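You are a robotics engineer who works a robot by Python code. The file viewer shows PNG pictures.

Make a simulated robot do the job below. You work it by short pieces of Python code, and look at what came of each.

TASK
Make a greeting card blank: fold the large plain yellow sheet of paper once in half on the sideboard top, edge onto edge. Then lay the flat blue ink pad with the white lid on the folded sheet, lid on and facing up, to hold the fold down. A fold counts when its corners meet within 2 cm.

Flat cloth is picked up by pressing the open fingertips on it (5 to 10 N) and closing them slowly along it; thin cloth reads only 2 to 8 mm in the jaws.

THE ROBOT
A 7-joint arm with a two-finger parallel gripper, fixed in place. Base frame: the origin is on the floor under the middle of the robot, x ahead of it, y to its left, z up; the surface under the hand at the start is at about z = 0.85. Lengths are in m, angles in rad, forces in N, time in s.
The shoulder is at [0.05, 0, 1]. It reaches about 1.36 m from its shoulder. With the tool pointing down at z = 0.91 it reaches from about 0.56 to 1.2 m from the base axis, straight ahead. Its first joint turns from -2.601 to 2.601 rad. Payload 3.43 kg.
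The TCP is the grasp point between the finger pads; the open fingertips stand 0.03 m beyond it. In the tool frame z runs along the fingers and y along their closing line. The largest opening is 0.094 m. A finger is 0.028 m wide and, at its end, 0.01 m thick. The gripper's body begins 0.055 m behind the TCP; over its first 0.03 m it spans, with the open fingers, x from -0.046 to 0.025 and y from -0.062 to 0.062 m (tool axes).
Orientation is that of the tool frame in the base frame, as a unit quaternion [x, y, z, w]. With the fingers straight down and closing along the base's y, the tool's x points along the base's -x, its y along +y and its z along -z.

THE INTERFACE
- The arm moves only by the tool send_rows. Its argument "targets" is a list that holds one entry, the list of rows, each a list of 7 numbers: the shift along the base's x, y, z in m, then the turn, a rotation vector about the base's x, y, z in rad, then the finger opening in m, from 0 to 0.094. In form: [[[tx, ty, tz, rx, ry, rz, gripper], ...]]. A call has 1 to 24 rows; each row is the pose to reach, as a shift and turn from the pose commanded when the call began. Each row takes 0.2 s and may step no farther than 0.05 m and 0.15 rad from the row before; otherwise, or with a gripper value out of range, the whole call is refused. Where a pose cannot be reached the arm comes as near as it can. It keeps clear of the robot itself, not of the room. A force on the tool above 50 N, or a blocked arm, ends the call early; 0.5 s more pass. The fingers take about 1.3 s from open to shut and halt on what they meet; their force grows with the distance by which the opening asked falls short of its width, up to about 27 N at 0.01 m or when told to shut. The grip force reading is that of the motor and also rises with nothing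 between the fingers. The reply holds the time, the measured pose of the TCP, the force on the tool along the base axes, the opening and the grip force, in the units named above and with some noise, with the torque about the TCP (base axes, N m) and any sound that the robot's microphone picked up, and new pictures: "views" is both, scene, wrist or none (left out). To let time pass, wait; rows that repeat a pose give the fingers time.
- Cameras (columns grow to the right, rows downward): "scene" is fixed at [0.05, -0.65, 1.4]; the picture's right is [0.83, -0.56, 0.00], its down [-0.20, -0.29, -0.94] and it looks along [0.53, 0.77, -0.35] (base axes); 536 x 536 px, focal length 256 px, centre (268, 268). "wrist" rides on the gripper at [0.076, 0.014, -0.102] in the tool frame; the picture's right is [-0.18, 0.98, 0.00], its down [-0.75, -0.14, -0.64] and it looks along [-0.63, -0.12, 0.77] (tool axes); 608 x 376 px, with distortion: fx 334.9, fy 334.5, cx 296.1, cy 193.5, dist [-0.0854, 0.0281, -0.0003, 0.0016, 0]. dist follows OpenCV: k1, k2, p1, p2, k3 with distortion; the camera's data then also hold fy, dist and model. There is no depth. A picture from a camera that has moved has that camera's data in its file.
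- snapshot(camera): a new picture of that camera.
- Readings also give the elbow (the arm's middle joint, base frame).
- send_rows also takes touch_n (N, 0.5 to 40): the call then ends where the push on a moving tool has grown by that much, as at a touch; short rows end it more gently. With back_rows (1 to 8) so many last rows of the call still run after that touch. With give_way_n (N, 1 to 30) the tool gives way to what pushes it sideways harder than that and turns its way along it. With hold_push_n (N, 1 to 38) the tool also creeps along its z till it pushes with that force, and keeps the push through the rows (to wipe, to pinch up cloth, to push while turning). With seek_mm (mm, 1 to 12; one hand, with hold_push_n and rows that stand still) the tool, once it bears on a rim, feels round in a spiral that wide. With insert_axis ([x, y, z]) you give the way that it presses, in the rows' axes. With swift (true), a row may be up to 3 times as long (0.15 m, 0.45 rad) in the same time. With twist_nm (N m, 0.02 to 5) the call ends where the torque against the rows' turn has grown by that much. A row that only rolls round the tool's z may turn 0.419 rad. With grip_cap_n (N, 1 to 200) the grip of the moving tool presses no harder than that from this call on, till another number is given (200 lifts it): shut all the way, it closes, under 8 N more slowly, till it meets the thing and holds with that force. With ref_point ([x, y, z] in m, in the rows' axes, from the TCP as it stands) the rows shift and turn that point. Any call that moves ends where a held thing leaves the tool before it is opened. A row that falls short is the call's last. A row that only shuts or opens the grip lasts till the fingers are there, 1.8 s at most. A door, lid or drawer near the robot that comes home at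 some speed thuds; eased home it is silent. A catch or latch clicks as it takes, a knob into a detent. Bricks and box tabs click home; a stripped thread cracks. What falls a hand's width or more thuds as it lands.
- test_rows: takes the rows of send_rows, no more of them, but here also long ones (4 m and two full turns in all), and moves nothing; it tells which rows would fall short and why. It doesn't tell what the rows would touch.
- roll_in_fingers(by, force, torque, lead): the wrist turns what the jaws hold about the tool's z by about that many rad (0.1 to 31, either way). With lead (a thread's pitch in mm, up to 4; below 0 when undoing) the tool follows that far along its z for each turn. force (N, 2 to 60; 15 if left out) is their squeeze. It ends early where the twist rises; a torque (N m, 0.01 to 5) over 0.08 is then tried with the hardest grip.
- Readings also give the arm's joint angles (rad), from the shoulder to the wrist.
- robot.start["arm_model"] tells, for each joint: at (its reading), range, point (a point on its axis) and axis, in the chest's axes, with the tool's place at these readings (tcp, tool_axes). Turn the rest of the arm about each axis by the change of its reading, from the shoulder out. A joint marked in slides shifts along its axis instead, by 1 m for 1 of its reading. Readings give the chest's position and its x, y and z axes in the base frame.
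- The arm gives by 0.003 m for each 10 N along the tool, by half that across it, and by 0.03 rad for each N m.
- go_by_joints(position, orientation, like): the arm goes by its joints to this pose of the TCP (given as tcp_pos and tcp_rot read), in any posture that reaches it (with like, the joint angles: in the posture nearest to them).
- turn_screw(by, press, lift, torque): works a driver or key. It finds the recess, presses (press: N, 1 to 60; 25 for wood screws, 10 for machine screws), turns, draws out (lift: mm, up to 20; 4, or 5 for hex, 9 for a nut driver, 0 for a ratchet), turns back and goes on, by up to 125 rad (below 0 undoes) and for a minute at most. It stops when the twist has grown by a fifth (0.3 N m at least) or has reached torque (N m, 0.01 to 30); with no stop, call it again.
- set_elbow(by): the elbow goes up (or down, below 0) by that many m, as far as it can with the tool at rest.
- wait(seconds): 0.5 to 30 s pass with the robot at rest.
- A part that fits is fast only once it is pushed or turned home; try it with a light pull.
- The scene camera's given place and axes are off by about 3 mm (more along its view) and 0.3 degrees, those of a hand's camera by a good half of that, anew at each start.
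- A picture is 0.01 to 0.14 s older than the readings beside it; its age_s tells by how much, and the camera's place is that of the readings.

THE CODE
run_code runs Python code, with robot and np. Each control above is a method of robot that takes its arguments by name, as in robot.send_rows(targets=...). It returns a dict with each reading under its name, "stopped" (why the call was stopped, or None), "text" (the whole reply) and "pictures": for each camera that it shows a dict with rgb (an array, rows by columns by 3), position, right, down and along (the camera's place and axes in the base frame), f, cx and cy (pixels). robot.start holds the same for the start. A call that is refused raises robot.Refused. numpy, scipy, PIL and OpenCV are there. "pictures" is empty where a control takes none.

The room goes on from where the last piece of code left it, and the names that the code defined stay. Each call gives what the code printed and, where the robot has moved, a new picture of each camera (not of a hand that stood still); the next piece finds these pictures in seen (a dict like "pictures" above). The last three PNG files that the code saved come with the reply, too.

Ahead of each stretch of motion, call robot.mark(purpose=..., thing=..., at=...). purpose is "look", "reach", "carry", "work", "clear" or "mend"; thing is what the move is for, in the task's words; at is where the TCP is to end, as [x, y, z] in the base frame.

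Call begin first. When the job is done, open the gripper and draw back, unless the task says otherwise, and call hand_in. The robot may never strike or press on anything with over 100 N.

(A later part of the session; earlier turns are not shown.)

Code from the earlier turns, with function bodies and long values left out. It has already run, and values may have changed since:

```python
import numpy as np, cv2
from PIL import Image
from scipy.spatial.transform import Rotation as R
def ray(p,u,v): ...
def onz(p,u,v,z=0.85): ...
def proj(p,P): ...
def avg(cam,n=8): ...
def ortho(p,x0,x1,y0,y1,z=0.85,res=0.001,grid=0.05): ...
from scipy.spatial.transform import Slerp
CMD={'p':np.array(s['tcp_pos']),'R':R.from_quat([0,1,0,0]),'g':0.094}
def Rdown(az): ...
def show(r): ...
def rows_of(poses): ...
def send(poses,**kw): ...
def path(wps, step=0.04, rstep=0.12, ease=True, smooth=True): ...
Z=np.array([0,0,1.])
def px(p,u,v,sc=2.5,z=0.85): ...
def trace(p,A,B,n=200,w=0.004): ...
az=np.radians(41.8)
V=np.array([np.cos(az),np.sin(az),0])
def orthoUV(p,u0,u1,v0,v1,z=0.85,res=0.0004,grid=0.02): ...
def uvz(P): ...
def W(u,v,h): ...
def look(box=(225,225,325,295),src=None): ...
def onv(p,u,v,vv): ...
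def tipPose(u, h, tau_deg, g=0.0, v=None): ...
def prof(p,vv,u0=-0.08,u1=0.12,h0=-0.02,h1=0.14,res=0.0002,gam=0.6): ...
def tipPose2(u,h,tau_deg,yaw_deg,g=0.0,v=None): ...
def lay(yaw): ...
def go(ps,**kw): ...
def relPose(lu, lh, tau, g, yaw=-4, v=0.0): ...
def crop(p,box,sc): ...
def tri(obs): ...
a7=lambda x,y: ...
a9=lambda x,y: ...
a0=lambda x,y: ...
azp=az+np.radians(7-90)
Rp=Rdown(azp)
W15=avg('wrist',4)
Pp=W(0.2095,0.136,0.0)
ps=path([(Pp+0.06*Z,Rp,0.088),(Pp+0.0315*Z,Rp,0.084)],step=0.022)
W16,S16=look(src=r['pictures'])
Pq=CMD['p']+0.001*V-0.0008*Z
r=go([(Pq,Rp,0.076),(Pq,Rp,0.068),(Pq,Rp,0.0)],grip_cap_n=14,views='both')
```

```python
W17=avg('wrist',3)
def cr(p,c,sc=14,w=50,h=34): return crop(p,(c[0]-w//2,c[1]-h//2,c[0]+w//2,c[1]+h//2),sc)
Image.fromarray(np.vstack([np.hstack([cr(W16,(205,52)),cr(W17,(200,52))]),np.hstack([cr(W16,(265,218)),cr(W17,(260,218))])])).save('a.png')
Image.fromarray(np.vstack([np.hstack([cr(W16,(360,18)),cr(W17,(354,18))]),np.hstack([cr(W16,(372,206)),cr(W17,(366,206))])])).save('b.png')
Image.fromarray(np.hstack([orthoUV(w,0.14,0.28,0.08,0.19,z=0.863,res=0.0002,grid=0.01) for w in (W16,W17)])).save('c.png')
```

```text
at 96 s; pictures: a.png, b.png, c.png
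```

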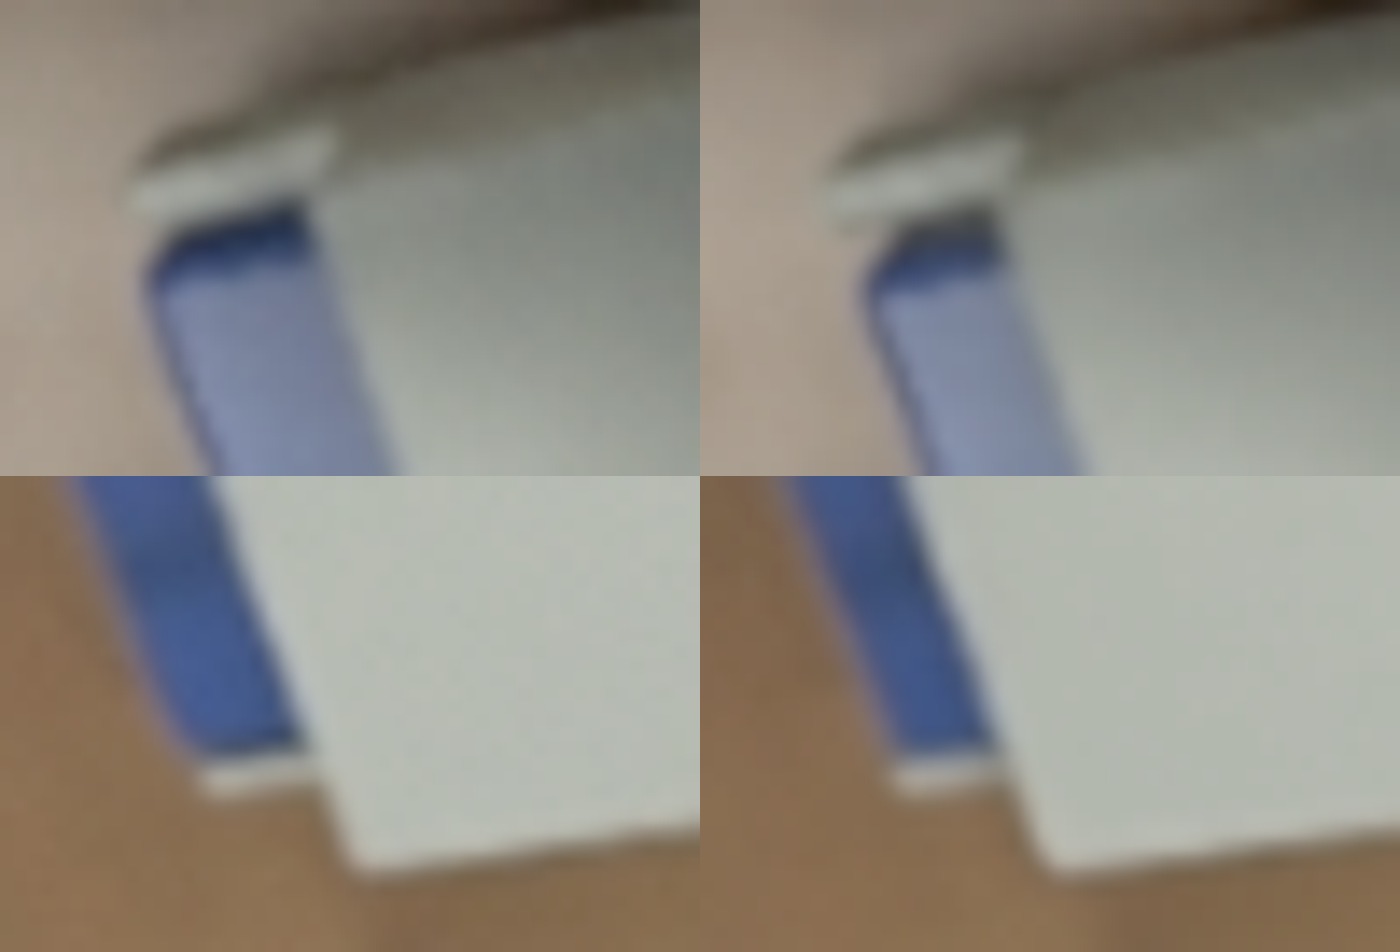

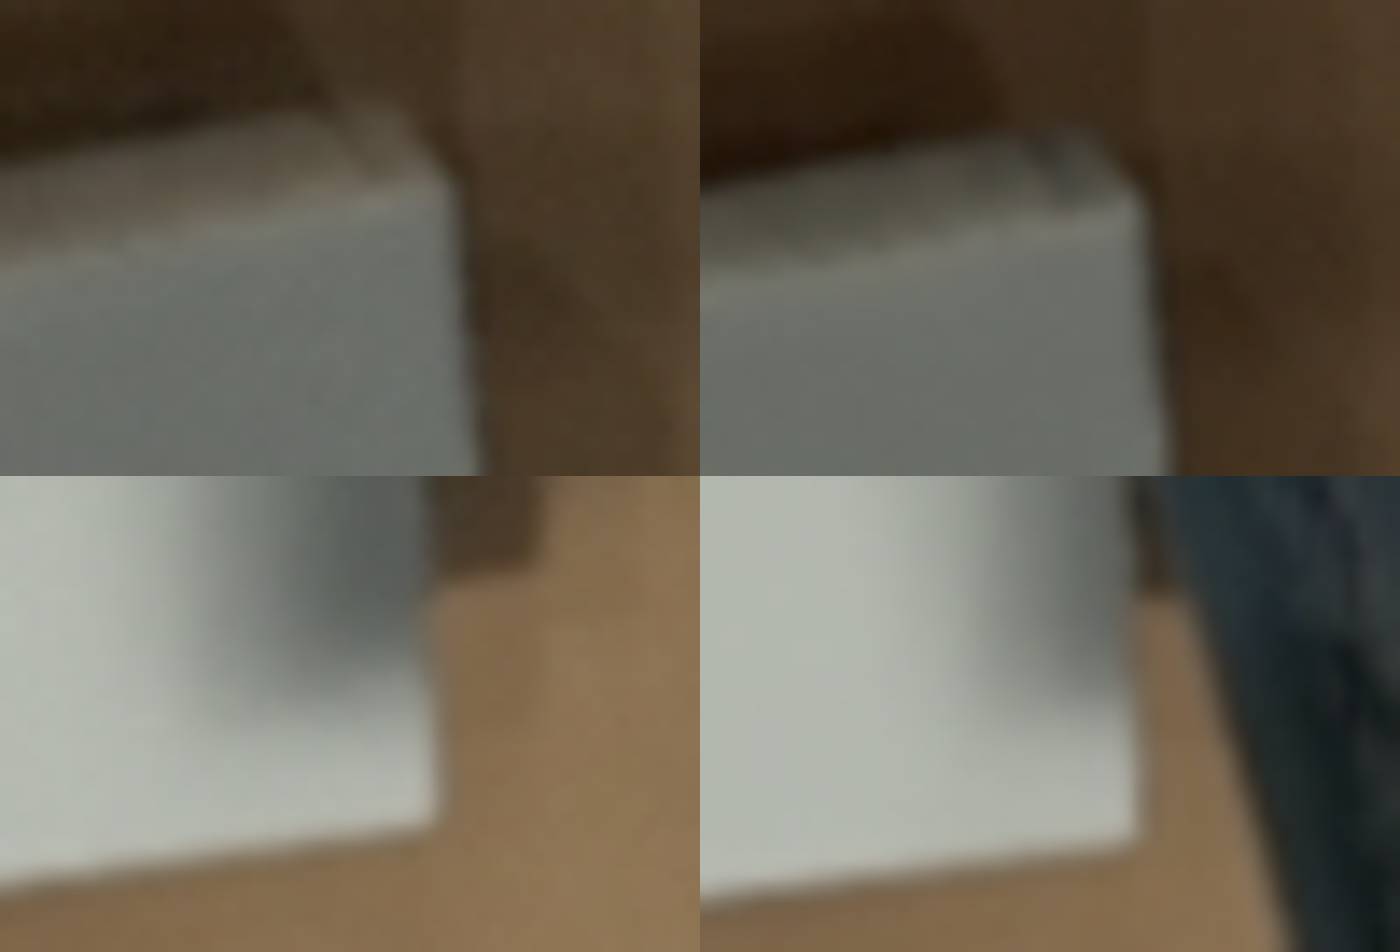

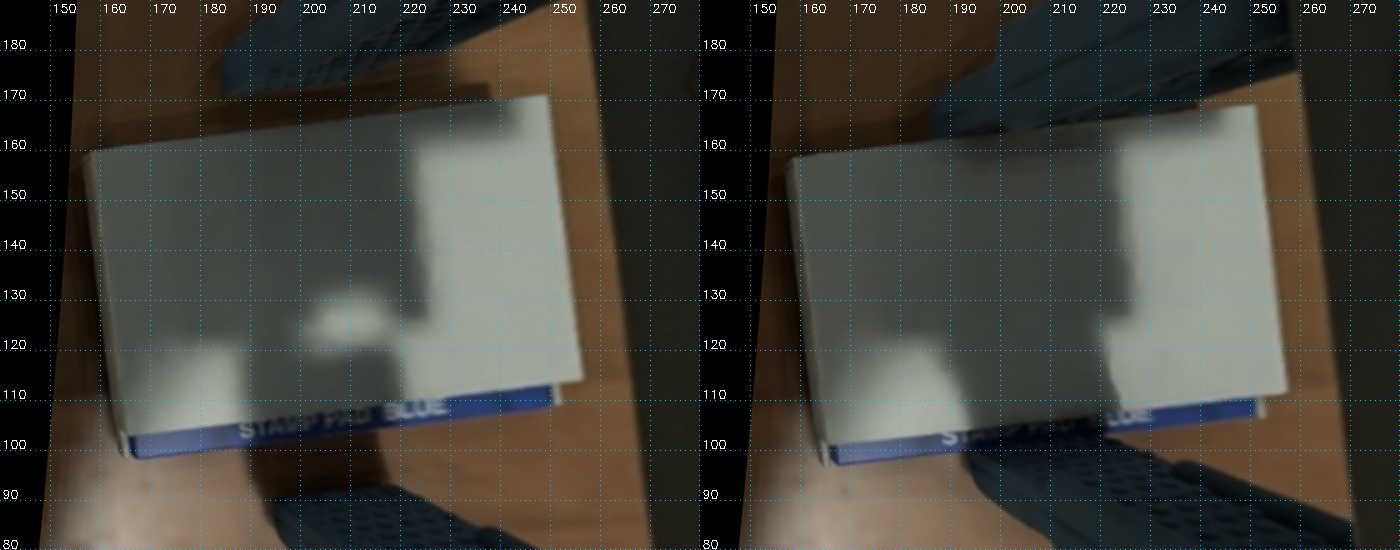

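```python
P2=CMD['p'].copy()
Pc=W(0.010,0.001,0)
robot.mark(purpose='carry',thing='flat blue ink pad with the white lid',at=(Pc+0.037*Z).tolist())
r=go([(P2+h*Z,Rp,0.0) for h in (0.004,0.014,0.028)],views='both')
print(r['text'])
W18,S18=look(src=r['pictures'])
```

```text
{'time_s': 98.2, 'tcp_pos': [1.1036, 0.4673, 0.9094], 'tcp_rot': [0.354, 0.935, 0.0, -0.001], 'contact_force': [0.4, -0.5, -1.0], 'torque': [0.01, 0.04, -0.01], 'width': 0.0643, 'grip_force': 13.1, 'joint angles': [-0.417, 1.665, 0.325, 0.333, 0.0, -1.667, 1.14], 'stopped': None}
time_s: 98.2
tcp_pos: [1.1036, 0.4673, 0.9094]
tcp_rot: [0.354, 0.935, 0.0, -0.001]
contact_force: [0.4, -0.5, -1.0]
torque: [0.01, 0.04, -0.01]
width: 0.0643
grip_force: 13.1
joint angles: [-0.417, 1.665, 0.325, 0.333, 0.0, -1.667, 1.14]
elbow: [1.0133, 0.4261, 1.0985]
joints allow a turn about the tool's z of: [1.745, -4.014]
chest position: [-0.0004, 0.0003, 0.9998]
chest axes: [[1.0, 0.0, 0.0], [0.0, 1.0, 0.0], [0.0, 0.0, 1.0]]
at 99 s; pictures: scene, wrist, a.png, b.png
```

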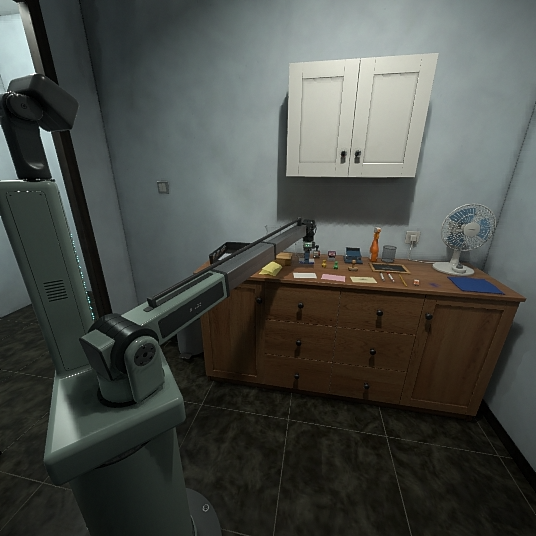

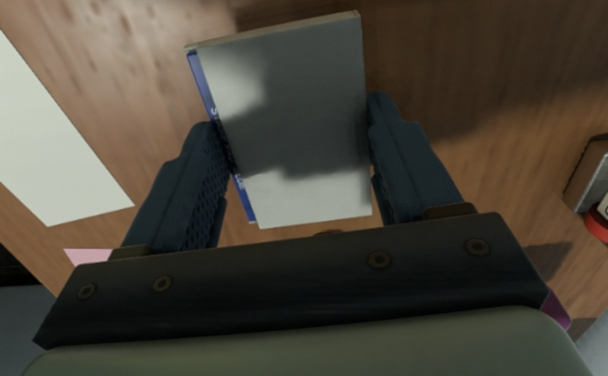

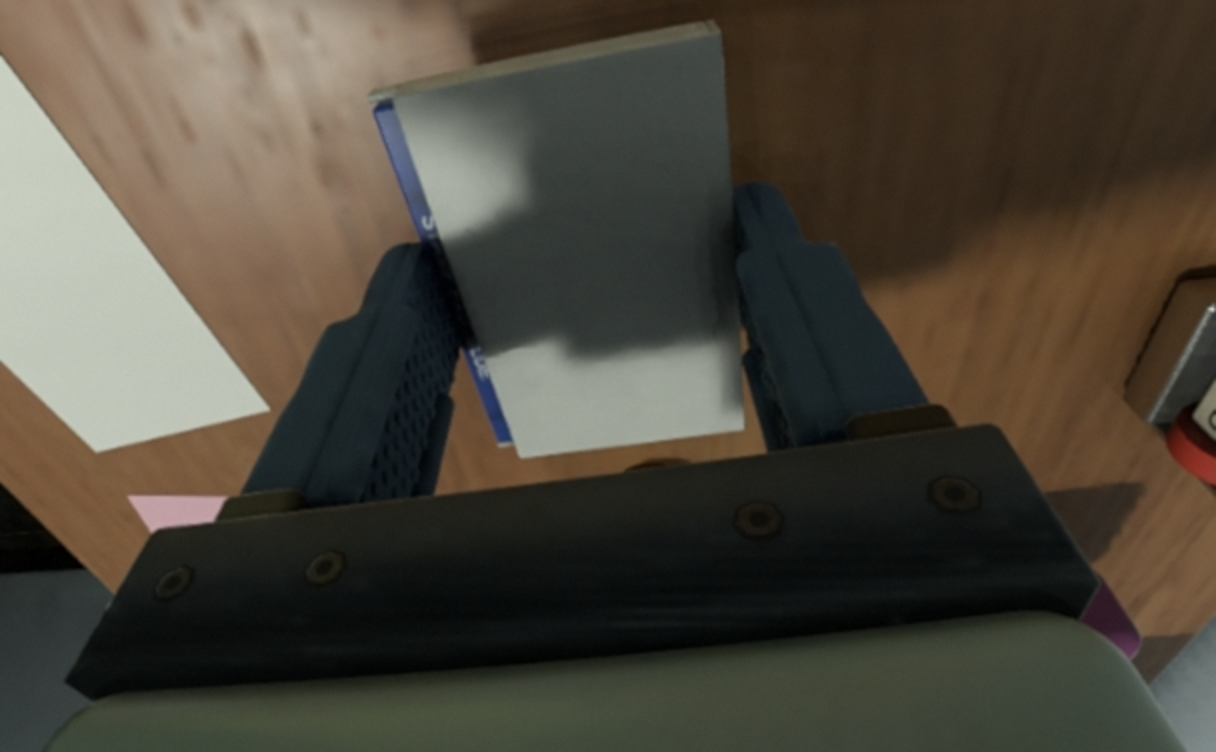

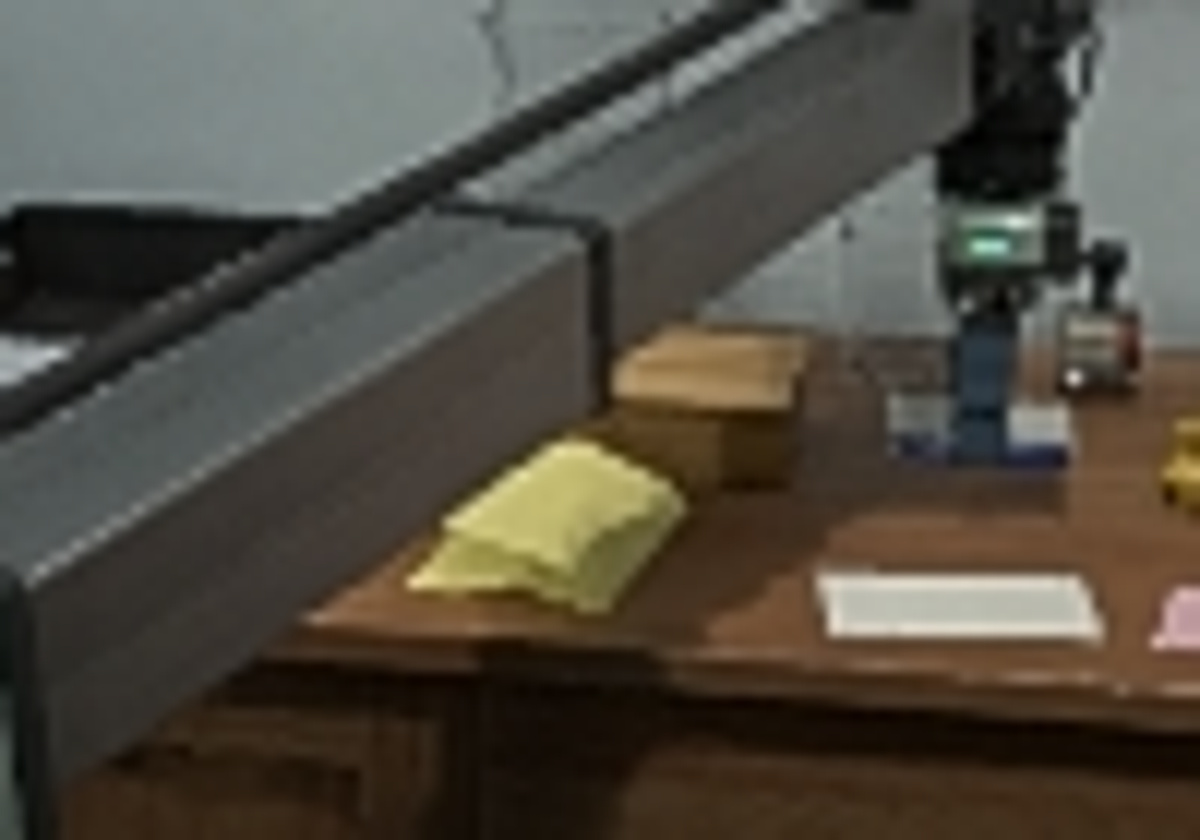

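```python
Rc=Rdown(az-np.radians(4.5))
sl=Slerp([0,1],R.concatenate([Rp,Rc]))
ps=path([(W(0.195,0.075,0.092),sl(0.25),0.0),(W(0.11,0.012,0.100),sl(0.65),0.0),(W(0.016,0.001,0.088),Rc,0.0)],step=0.028,rstep=0.12)
print(len(ps))
r=go(ps,views='both')
print(r['text'])
W19,S19=look(src=r['pictures'])
Image.fromarray(orthoUV(W19,-0.16,0.2,-0.13,0.15,z=0.853)).save('c.png')
```

```text
13
{'time_s': 104.7, 'tcp_pos': [0.8733, 0.5225, 0.9389], 'tcp_rot': [-0.319, 0.948, -0.001, 0.001], 'contact_force': [0.5, 0.2, 0.8], 'torque': [-0.05, 0.0, -0.01], 'width': 0.0643, 'grip_force': 13.6, 'joint angles': [-0.565, 1.712, 0.239, 0.246, -0.002, -1.71, -0.084], 'stopped': None}
time_s: 104.7
tcp_pos: [0.8733, 0.5225, 0.9389]
tcp_rot: [-0.319, 0.948, -0.001, 0.001]
contact_force: [0.5, 0.2, 0.8]
torque: [-0.05, 0.0, -0.01]
width: 0.0643
grip_force: 13.6
joint angles: [-0.565, 1.712, 0.239, 0.246, -0.002, -1.71, -0.084]
elbow: [0.7869, 0.4709, 1.1237]
joints allow a turn about the tool's z of: [2.967, -2.793]
chest position: [-0.0004, 0.0003, 0.9998]
chest axes: [[1.0, 0.0, 0.0], [0.0, 1.0, 0.0], [0.0, 0.0, 1.0]]
at 106 s; pictures: scene, wrist, a.png, b.png, c.png
```

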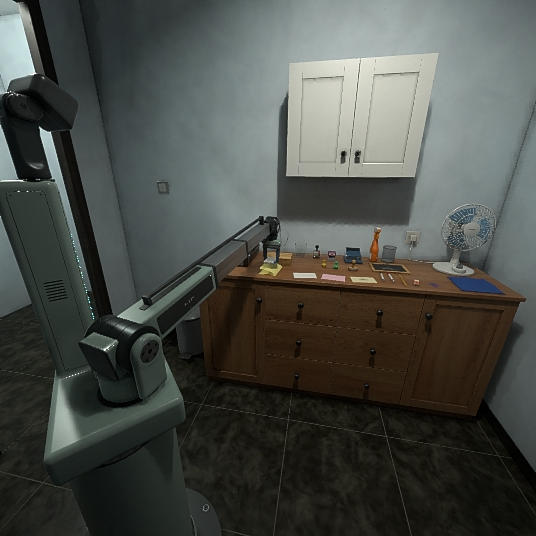

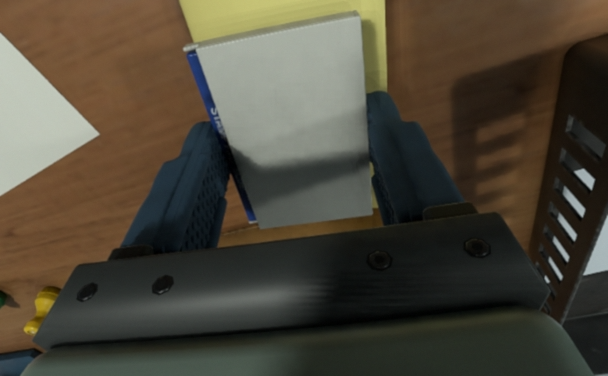

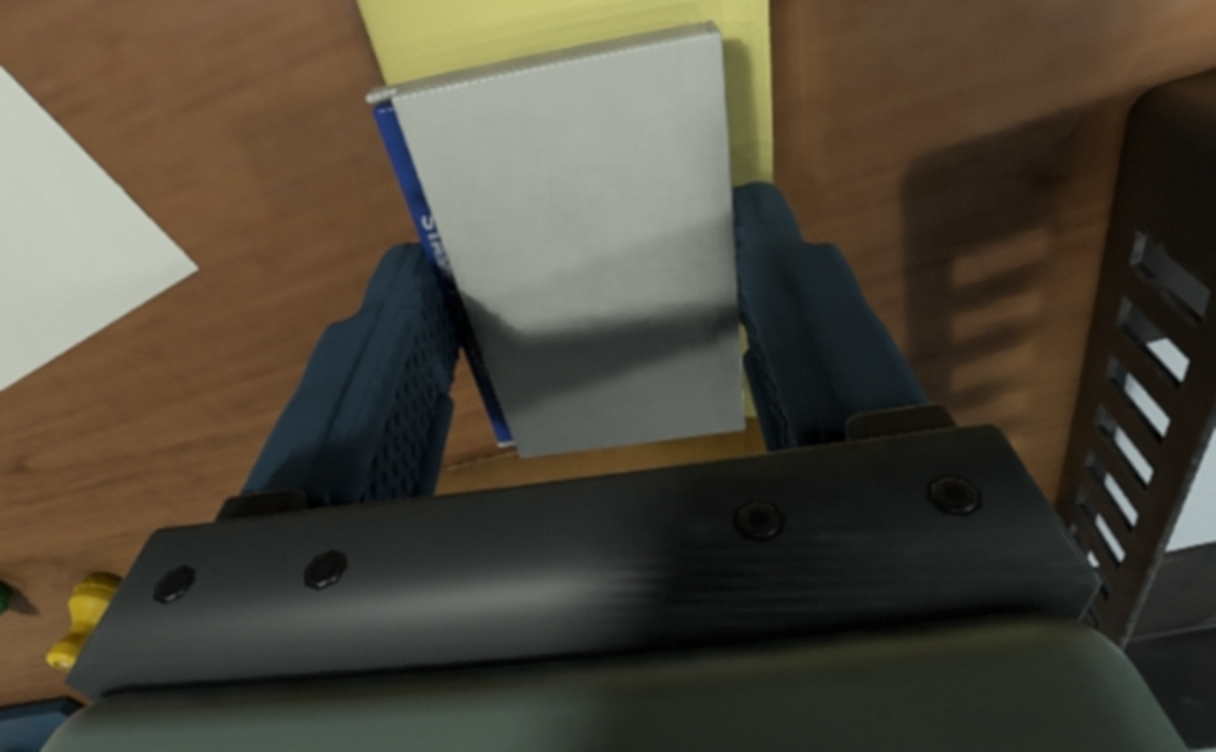

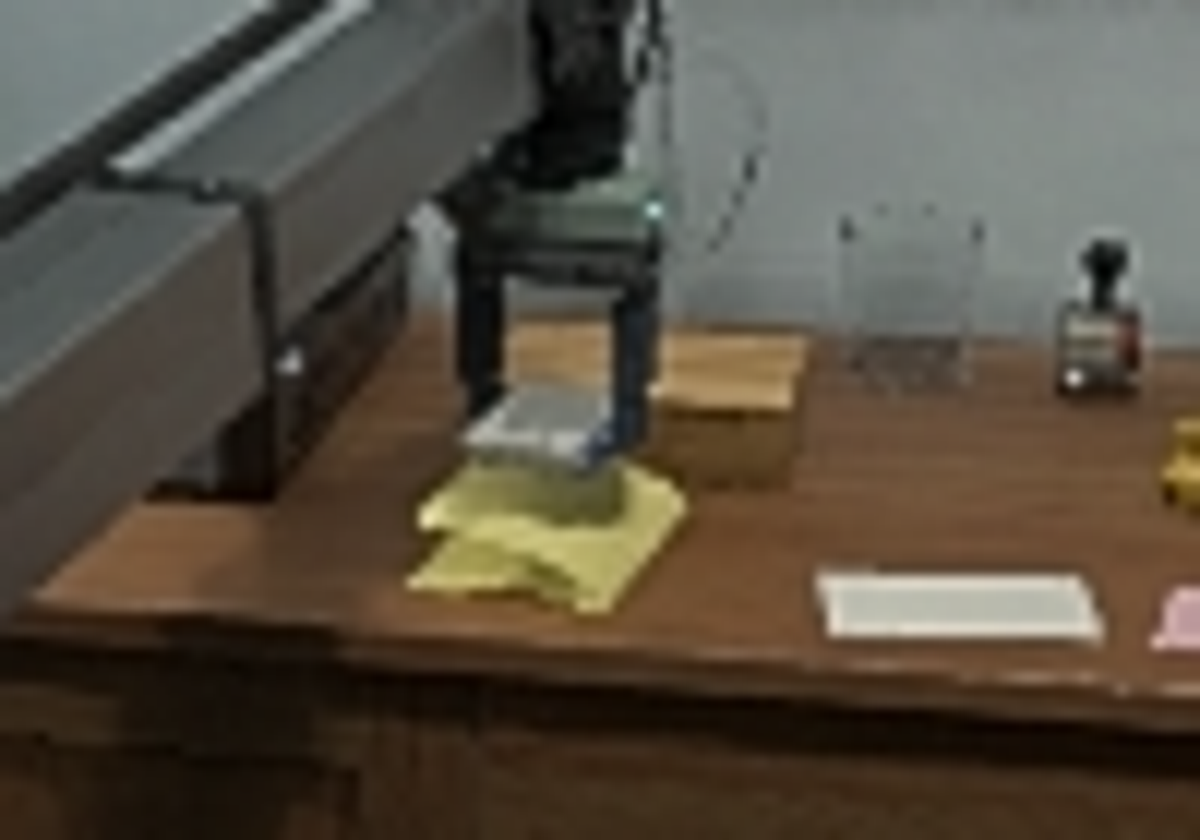

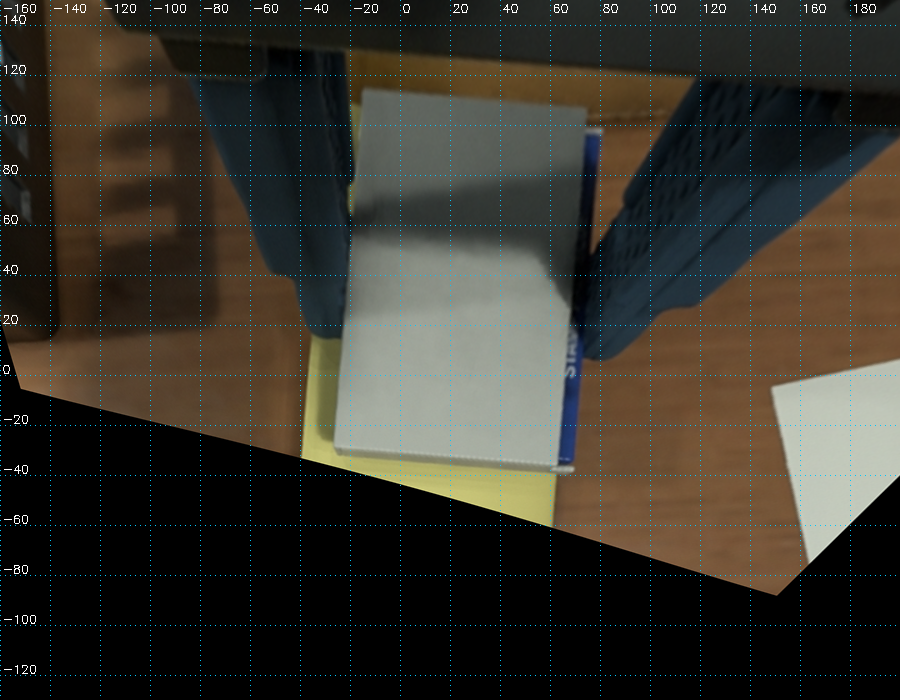

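```python
ps=[(W(u,0.001,h),Rc,0.0) for u,h in ((0.0155,0.080),(0.0145,0.068),(0.012,0.057),(0.0102,0.048),(0.0093,0.042),(0.009,0.0395))]
r=go(ps)
ps=[(W(0.009,0.001,h),Rc,0.0) for h in np.arange(0.038,0.0295,-0.0012)]
r=go(ps,touch_n=2.5,views='both')
print(r['text']); print(uvz(r['tcp_pos']))
W20,S20=look(src=r['pictures'])
Image.fromarray(orthoUV(W20,-0.16,0.2,-0.13,0.15,z=0.853)).save('c.png')
```

```text
{'time_s': 109.5, 'tcp_pos': [0.8692, 0.5261, 0.8934], 'tcp_rot': [-0.319, 0.948, -0.001, 0.001], 'contact_force': [-0.3, 0.1, 0.0], 'torque': [-0.02, -0.03, 0.03], 'width': 0.0643, 'grip_force': 13.8, 'joint angles': [-0.571, 1.665, 0.236, 0.243, 0.0, -1.663, -0.079], 'stopped': None}
time_s: 112.7
tcp_pos: [0.8699, 0.5253, 0.8827]
tcp_rot: [-0.319, 0.948, -0.001, 0.001]
contact_force: [0.8, 0.4, 0.3]
torque: [-0.03, -0.03, 0.02]
width: 0.0643
grip_force: 13.1
joint angles: [-0.571, 1.655, 0.236, 0.243, -0.002, -1.653, -0.079]
elbow: [0.7849, 0.4753, 1.0749]
joints allow a turn about the tool's z of: [2.967, -2.793]
chest position: [-0.0004, 0.0003, 0.9998]
chest axes: [[1.0, 0.0, 0.0], [0.0, 1.0, 0.0], [0.0, 0.0, 1.0]]
stopped in row 8: the force on the tool changed by as much as was asked; the commanded pose now lies on the row's line, as far along as the tool got
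time_s: 112.7
tcp_pos: [0.8699, 0.5253, 0.8827]
tcp_rot: [-0.319, 0.948, -0.001, 0.001]
contact_force: [0.8, 0.4, 0.3]
torque: [-0.03, -0.03, 0.02]
width: 0.0643
grip_force: 13.1
joint angles: [-0.571, 1.655, 0.236, 0.243, -0.002, -1.653, -0.079]
elbow: [0.7849, 0.4753, 1.0749]
joints allow a turn about the tool's z of: [2.967, -2.793]
chest position: [-0.0004, 0.0003, 0.9998]
chest axes: [[1.0, 0.0, 0.0], [0.0, 1.0, 0.0], [0.0, 0.0, 1.0]]
stopped in row 8: the force on the tool changed by as much as was asked; the commanded pose now lies on the row's line, as far along as the tool got
[ 0.0106 -0.0001  0.0327]
at 114 s; pictures: scene, wrist, a.png, b.png, c.png
```

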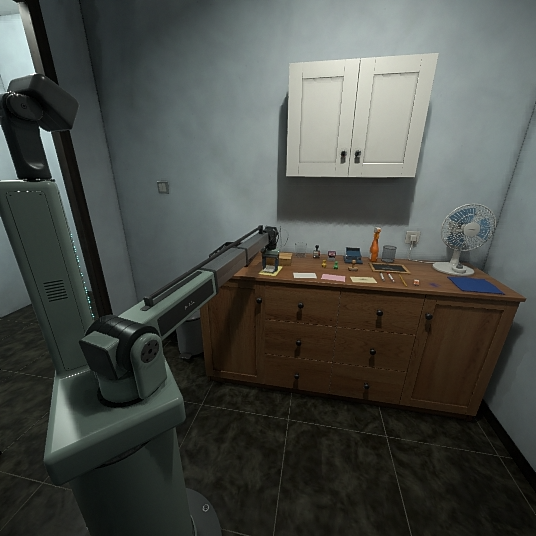

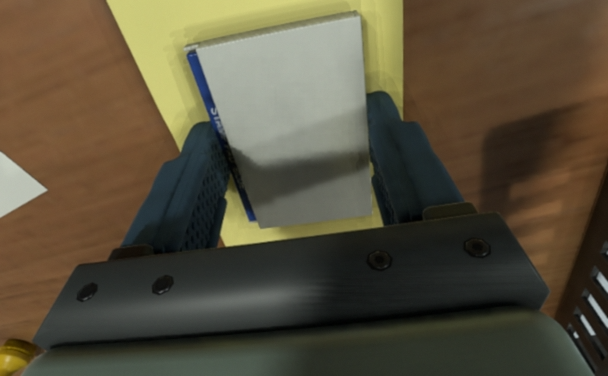

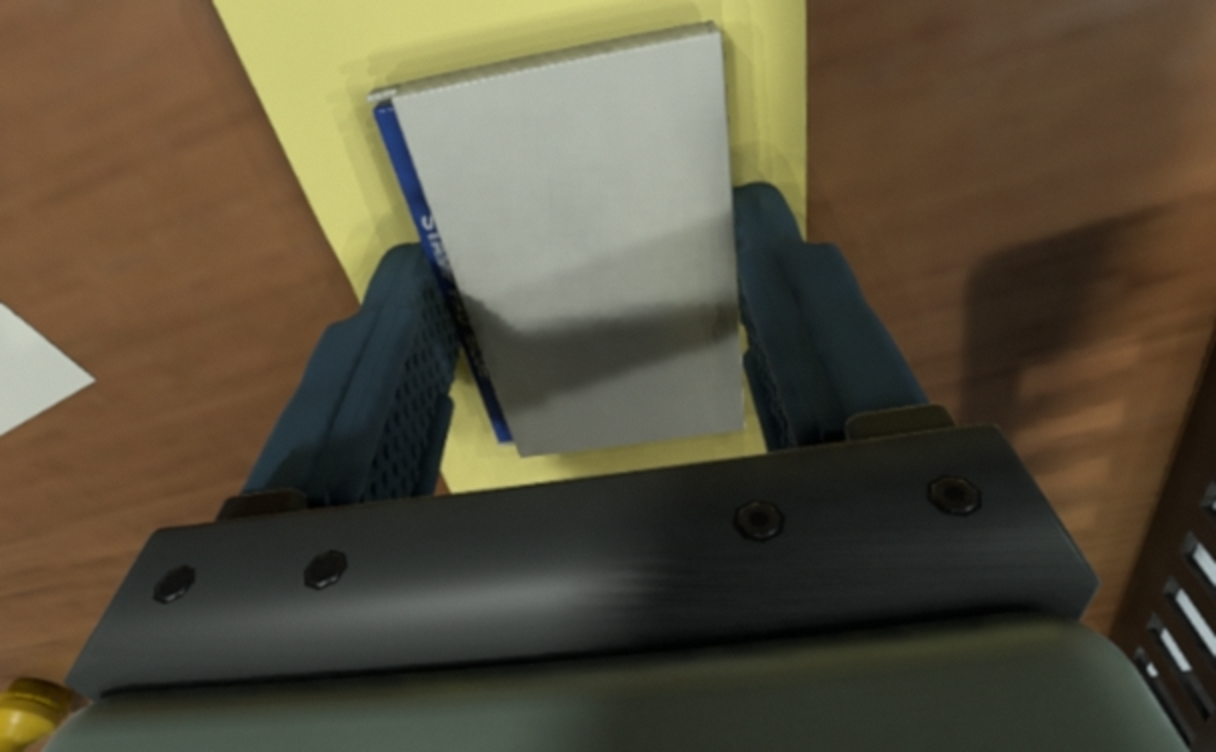

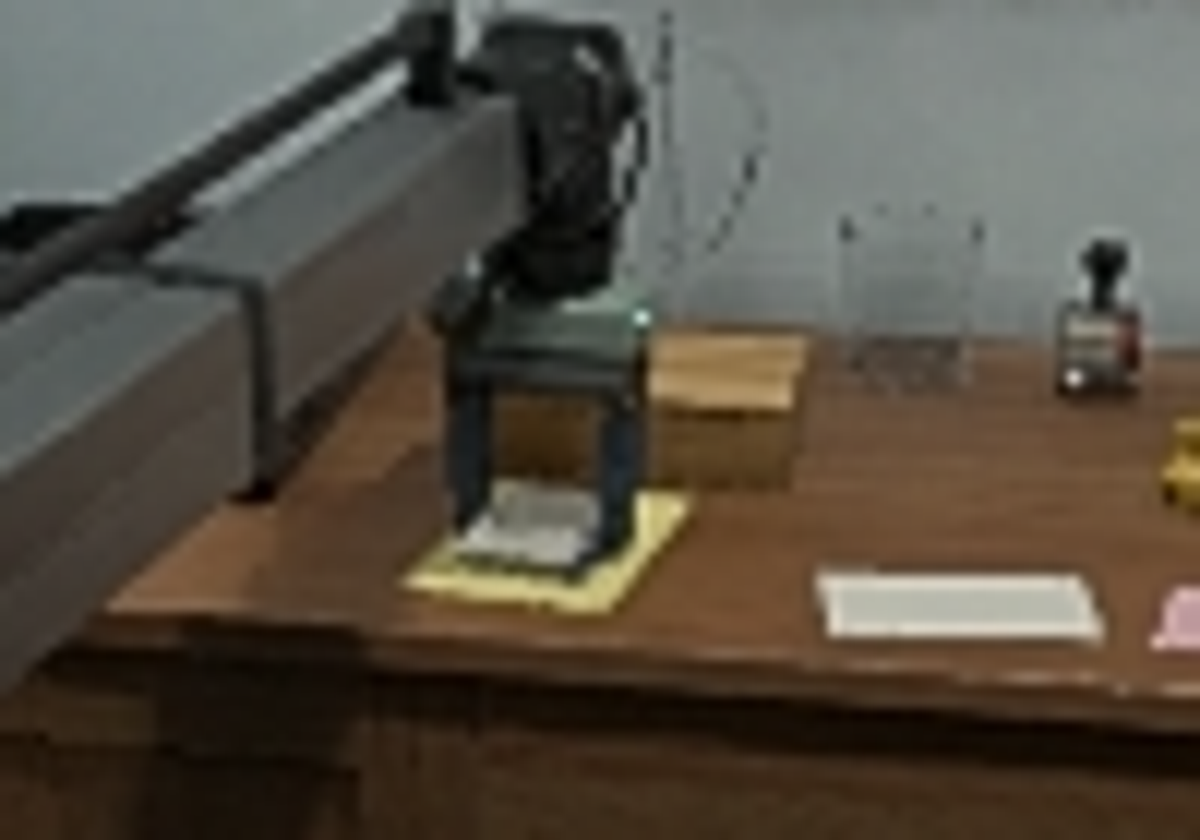

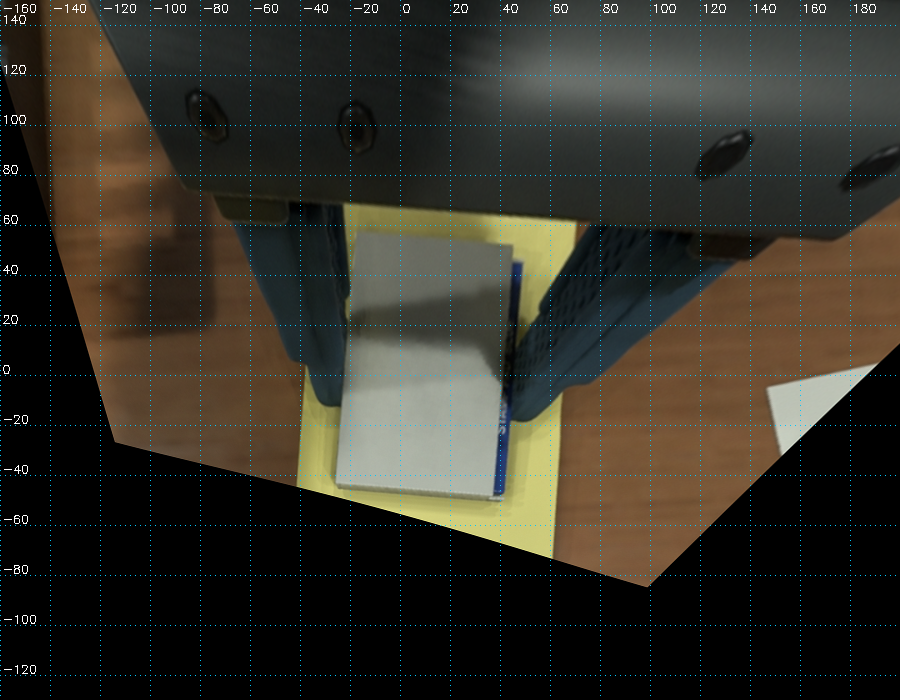

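```python
P3=CMD['p'].copy(); R3=CMD['R']
robot.mark(purpose='clear',thing='flat blue ink pad with the white lid',at=(P3+0.026*Z).tolist())
r=go([(P3,R3,0.074),(P3+0.004*Z,R3,0.078),(P3+0.014*Z,R3,0.078),(P3+0.026*Z,R3,0.078)],views='both')
print(r['text'])
W21,S21=look(src=r['pictures'])
Image.fromarray(orthoUV(W21,-0.08,0.1,-0.09,0.1,z=0.866,res=0.0002,grid=0.01)).save('c.png')
```

```text
{'time_s': 116.4, 'tcp_pos': [0.8693, 0.5262, 0.9101], 'tcp_rot': [-0.319, 0.948, -0.001, 0.001], 'contact_force': [0.0, -0.3, 1.2], 'torque': [0.01, 0.0, 0.02], 'width': 0.0782, 'grip_force': 0.0, 'joint angles': [-0.571, 1.682, 0.236, 0.243, -0.002, -1.681, -0.077], 'stopped': None}
time_s: 116.4
tcp_pos: [0.8693, 0.5262, 0.9101]
tcp_rot: [-0.319, 0.948, -0.001, 0.001]
contact_force: [0.0, -0.3, 1.2]
torque: [0.01, 0.0, 0.02]
width: 0.0782
grip_force: 0.0
joint angles: [-0.571, 1.682, 0.236, 0.243, -0.002, -1.681, -0.077]
elbow: [0.7851, 0.4718, 1.0984]
joints allow a turn about the tool's z of: [2.967, -2.793]
chest position: [-0.0004, 0.0003, 0.9998]
chest axes: [[1.0, 0.0, 0.0], [0.0, 1.0, 0.0], [0.0, 0.0, 1.0]]
heard: snap
at 116 s; pictures: scene, wrist, a.png, b.png, c.png
```

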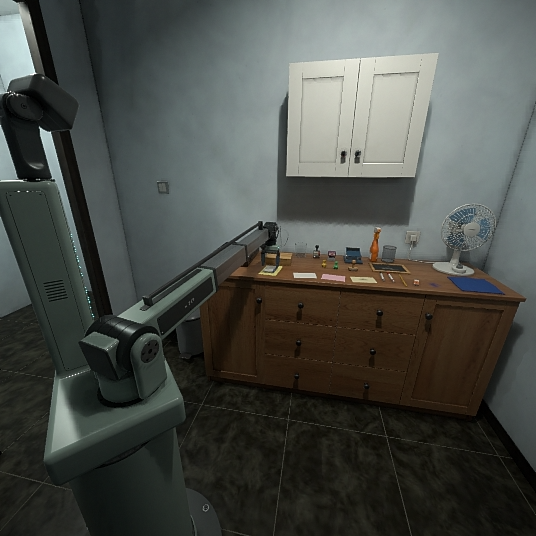

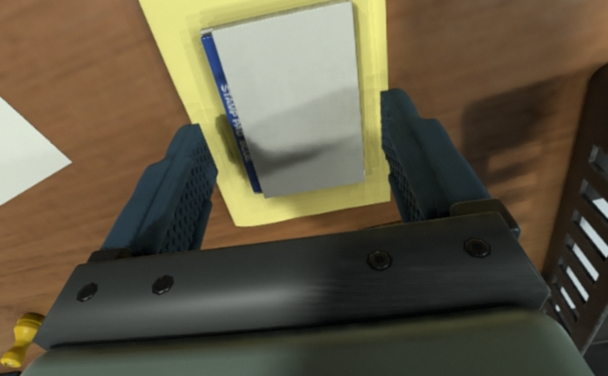

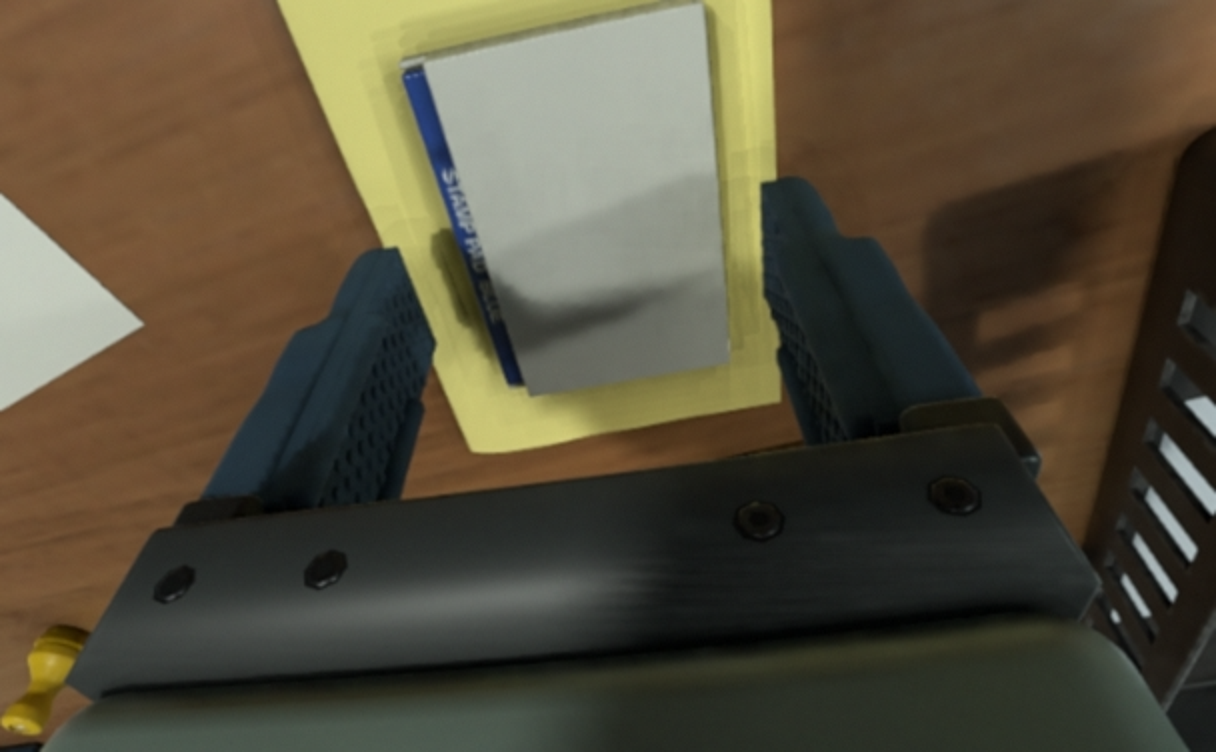

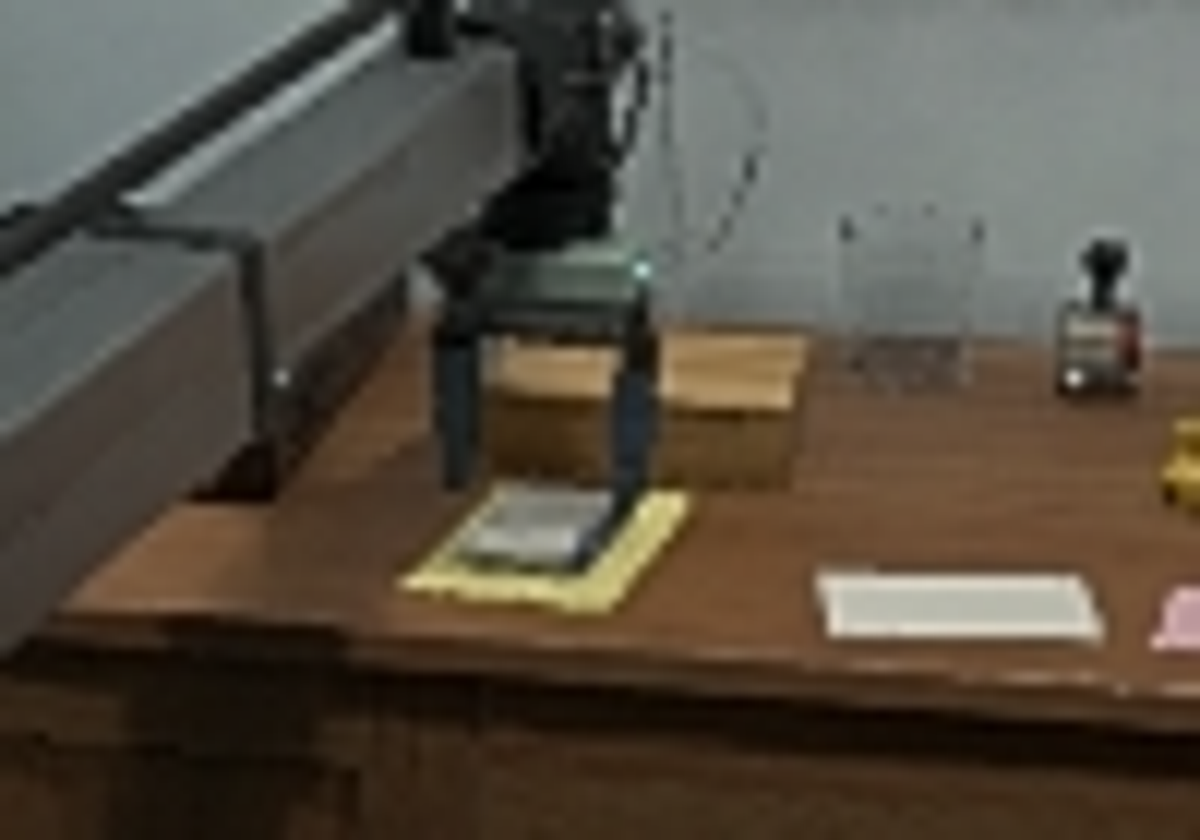

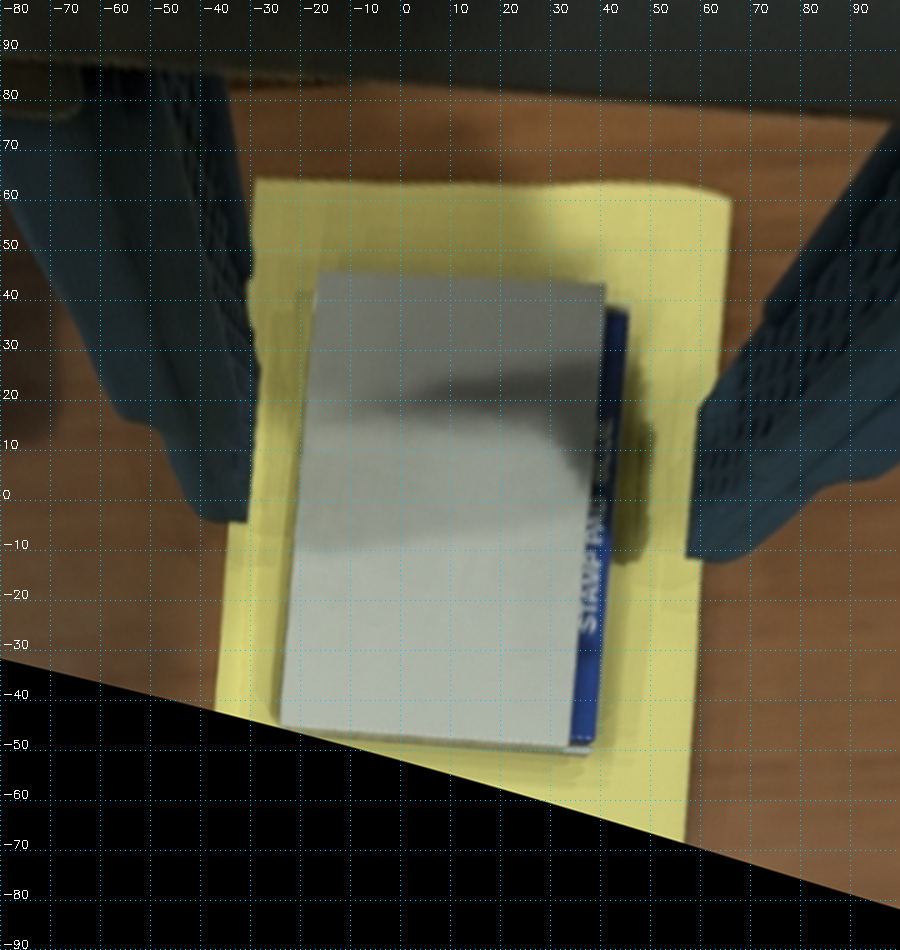

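```python
tg=W(0.005,-0.075,0.17)
robot.mark(purpose='clear',thing='flat blue ink pad with the white lid',at=tg.tolist())
r=go(path([(tg,R3,0.094)],step=0.035),views='both')
print(r['text'])
W22,S22=look(src=r['pictures'])
W22=avg('wrist',4)
Image.fromarray(orthoUV(W22,-0.08,0.1,-0.1,0.1,z=0.853,res=0.0002,grid=0.01)).save('c.png')
```

```text
{'time_s': 117.8, 'tcp_pos': [0.8091, 0.4802, 1.0194], 'tcp_rot': [-0.319, 0.948, 0.0, 0.002], 'contact_force': [-0.4, -0.3, 0.8], 'torque': [0.03, -0.01, 0.0], 'width': 0.0919, 'grip_force': 0.0, 'joint angles': [-0.565, 1.81, 0.208, 0.215, -0.002, -1.805, -0.084], 'stopped': None}
time_s: 117.8
tcp_pos: [0.8091, 0.4802, 1.0194]
tcp_rot: [-0.319, 0.948, 0.0, 0.002]
contact_force: [-0.4, -0.3, 0.8]
torque: [0.03, -0.01, 0.0]
width: 0.0919
grip_force: 0.0
joint angles: [-0.565, 1.81, 0.208, 0.215, -0.002, -1.805, -0.084]
elbow: [0.721, 0.431, 1.193]
joints allow a turn about the tool's z of: [2.967, -2.793]
chest position: [-0.0004, 0.0003, 0.9998]
chest axes: [[1.0, 0.0, 0.0], [0.0, 1.0, 0.0], [0.0, 0.0, 1.0]]
at 118 s; pictures: scene, wrist, a.png, b.png, c.png
```

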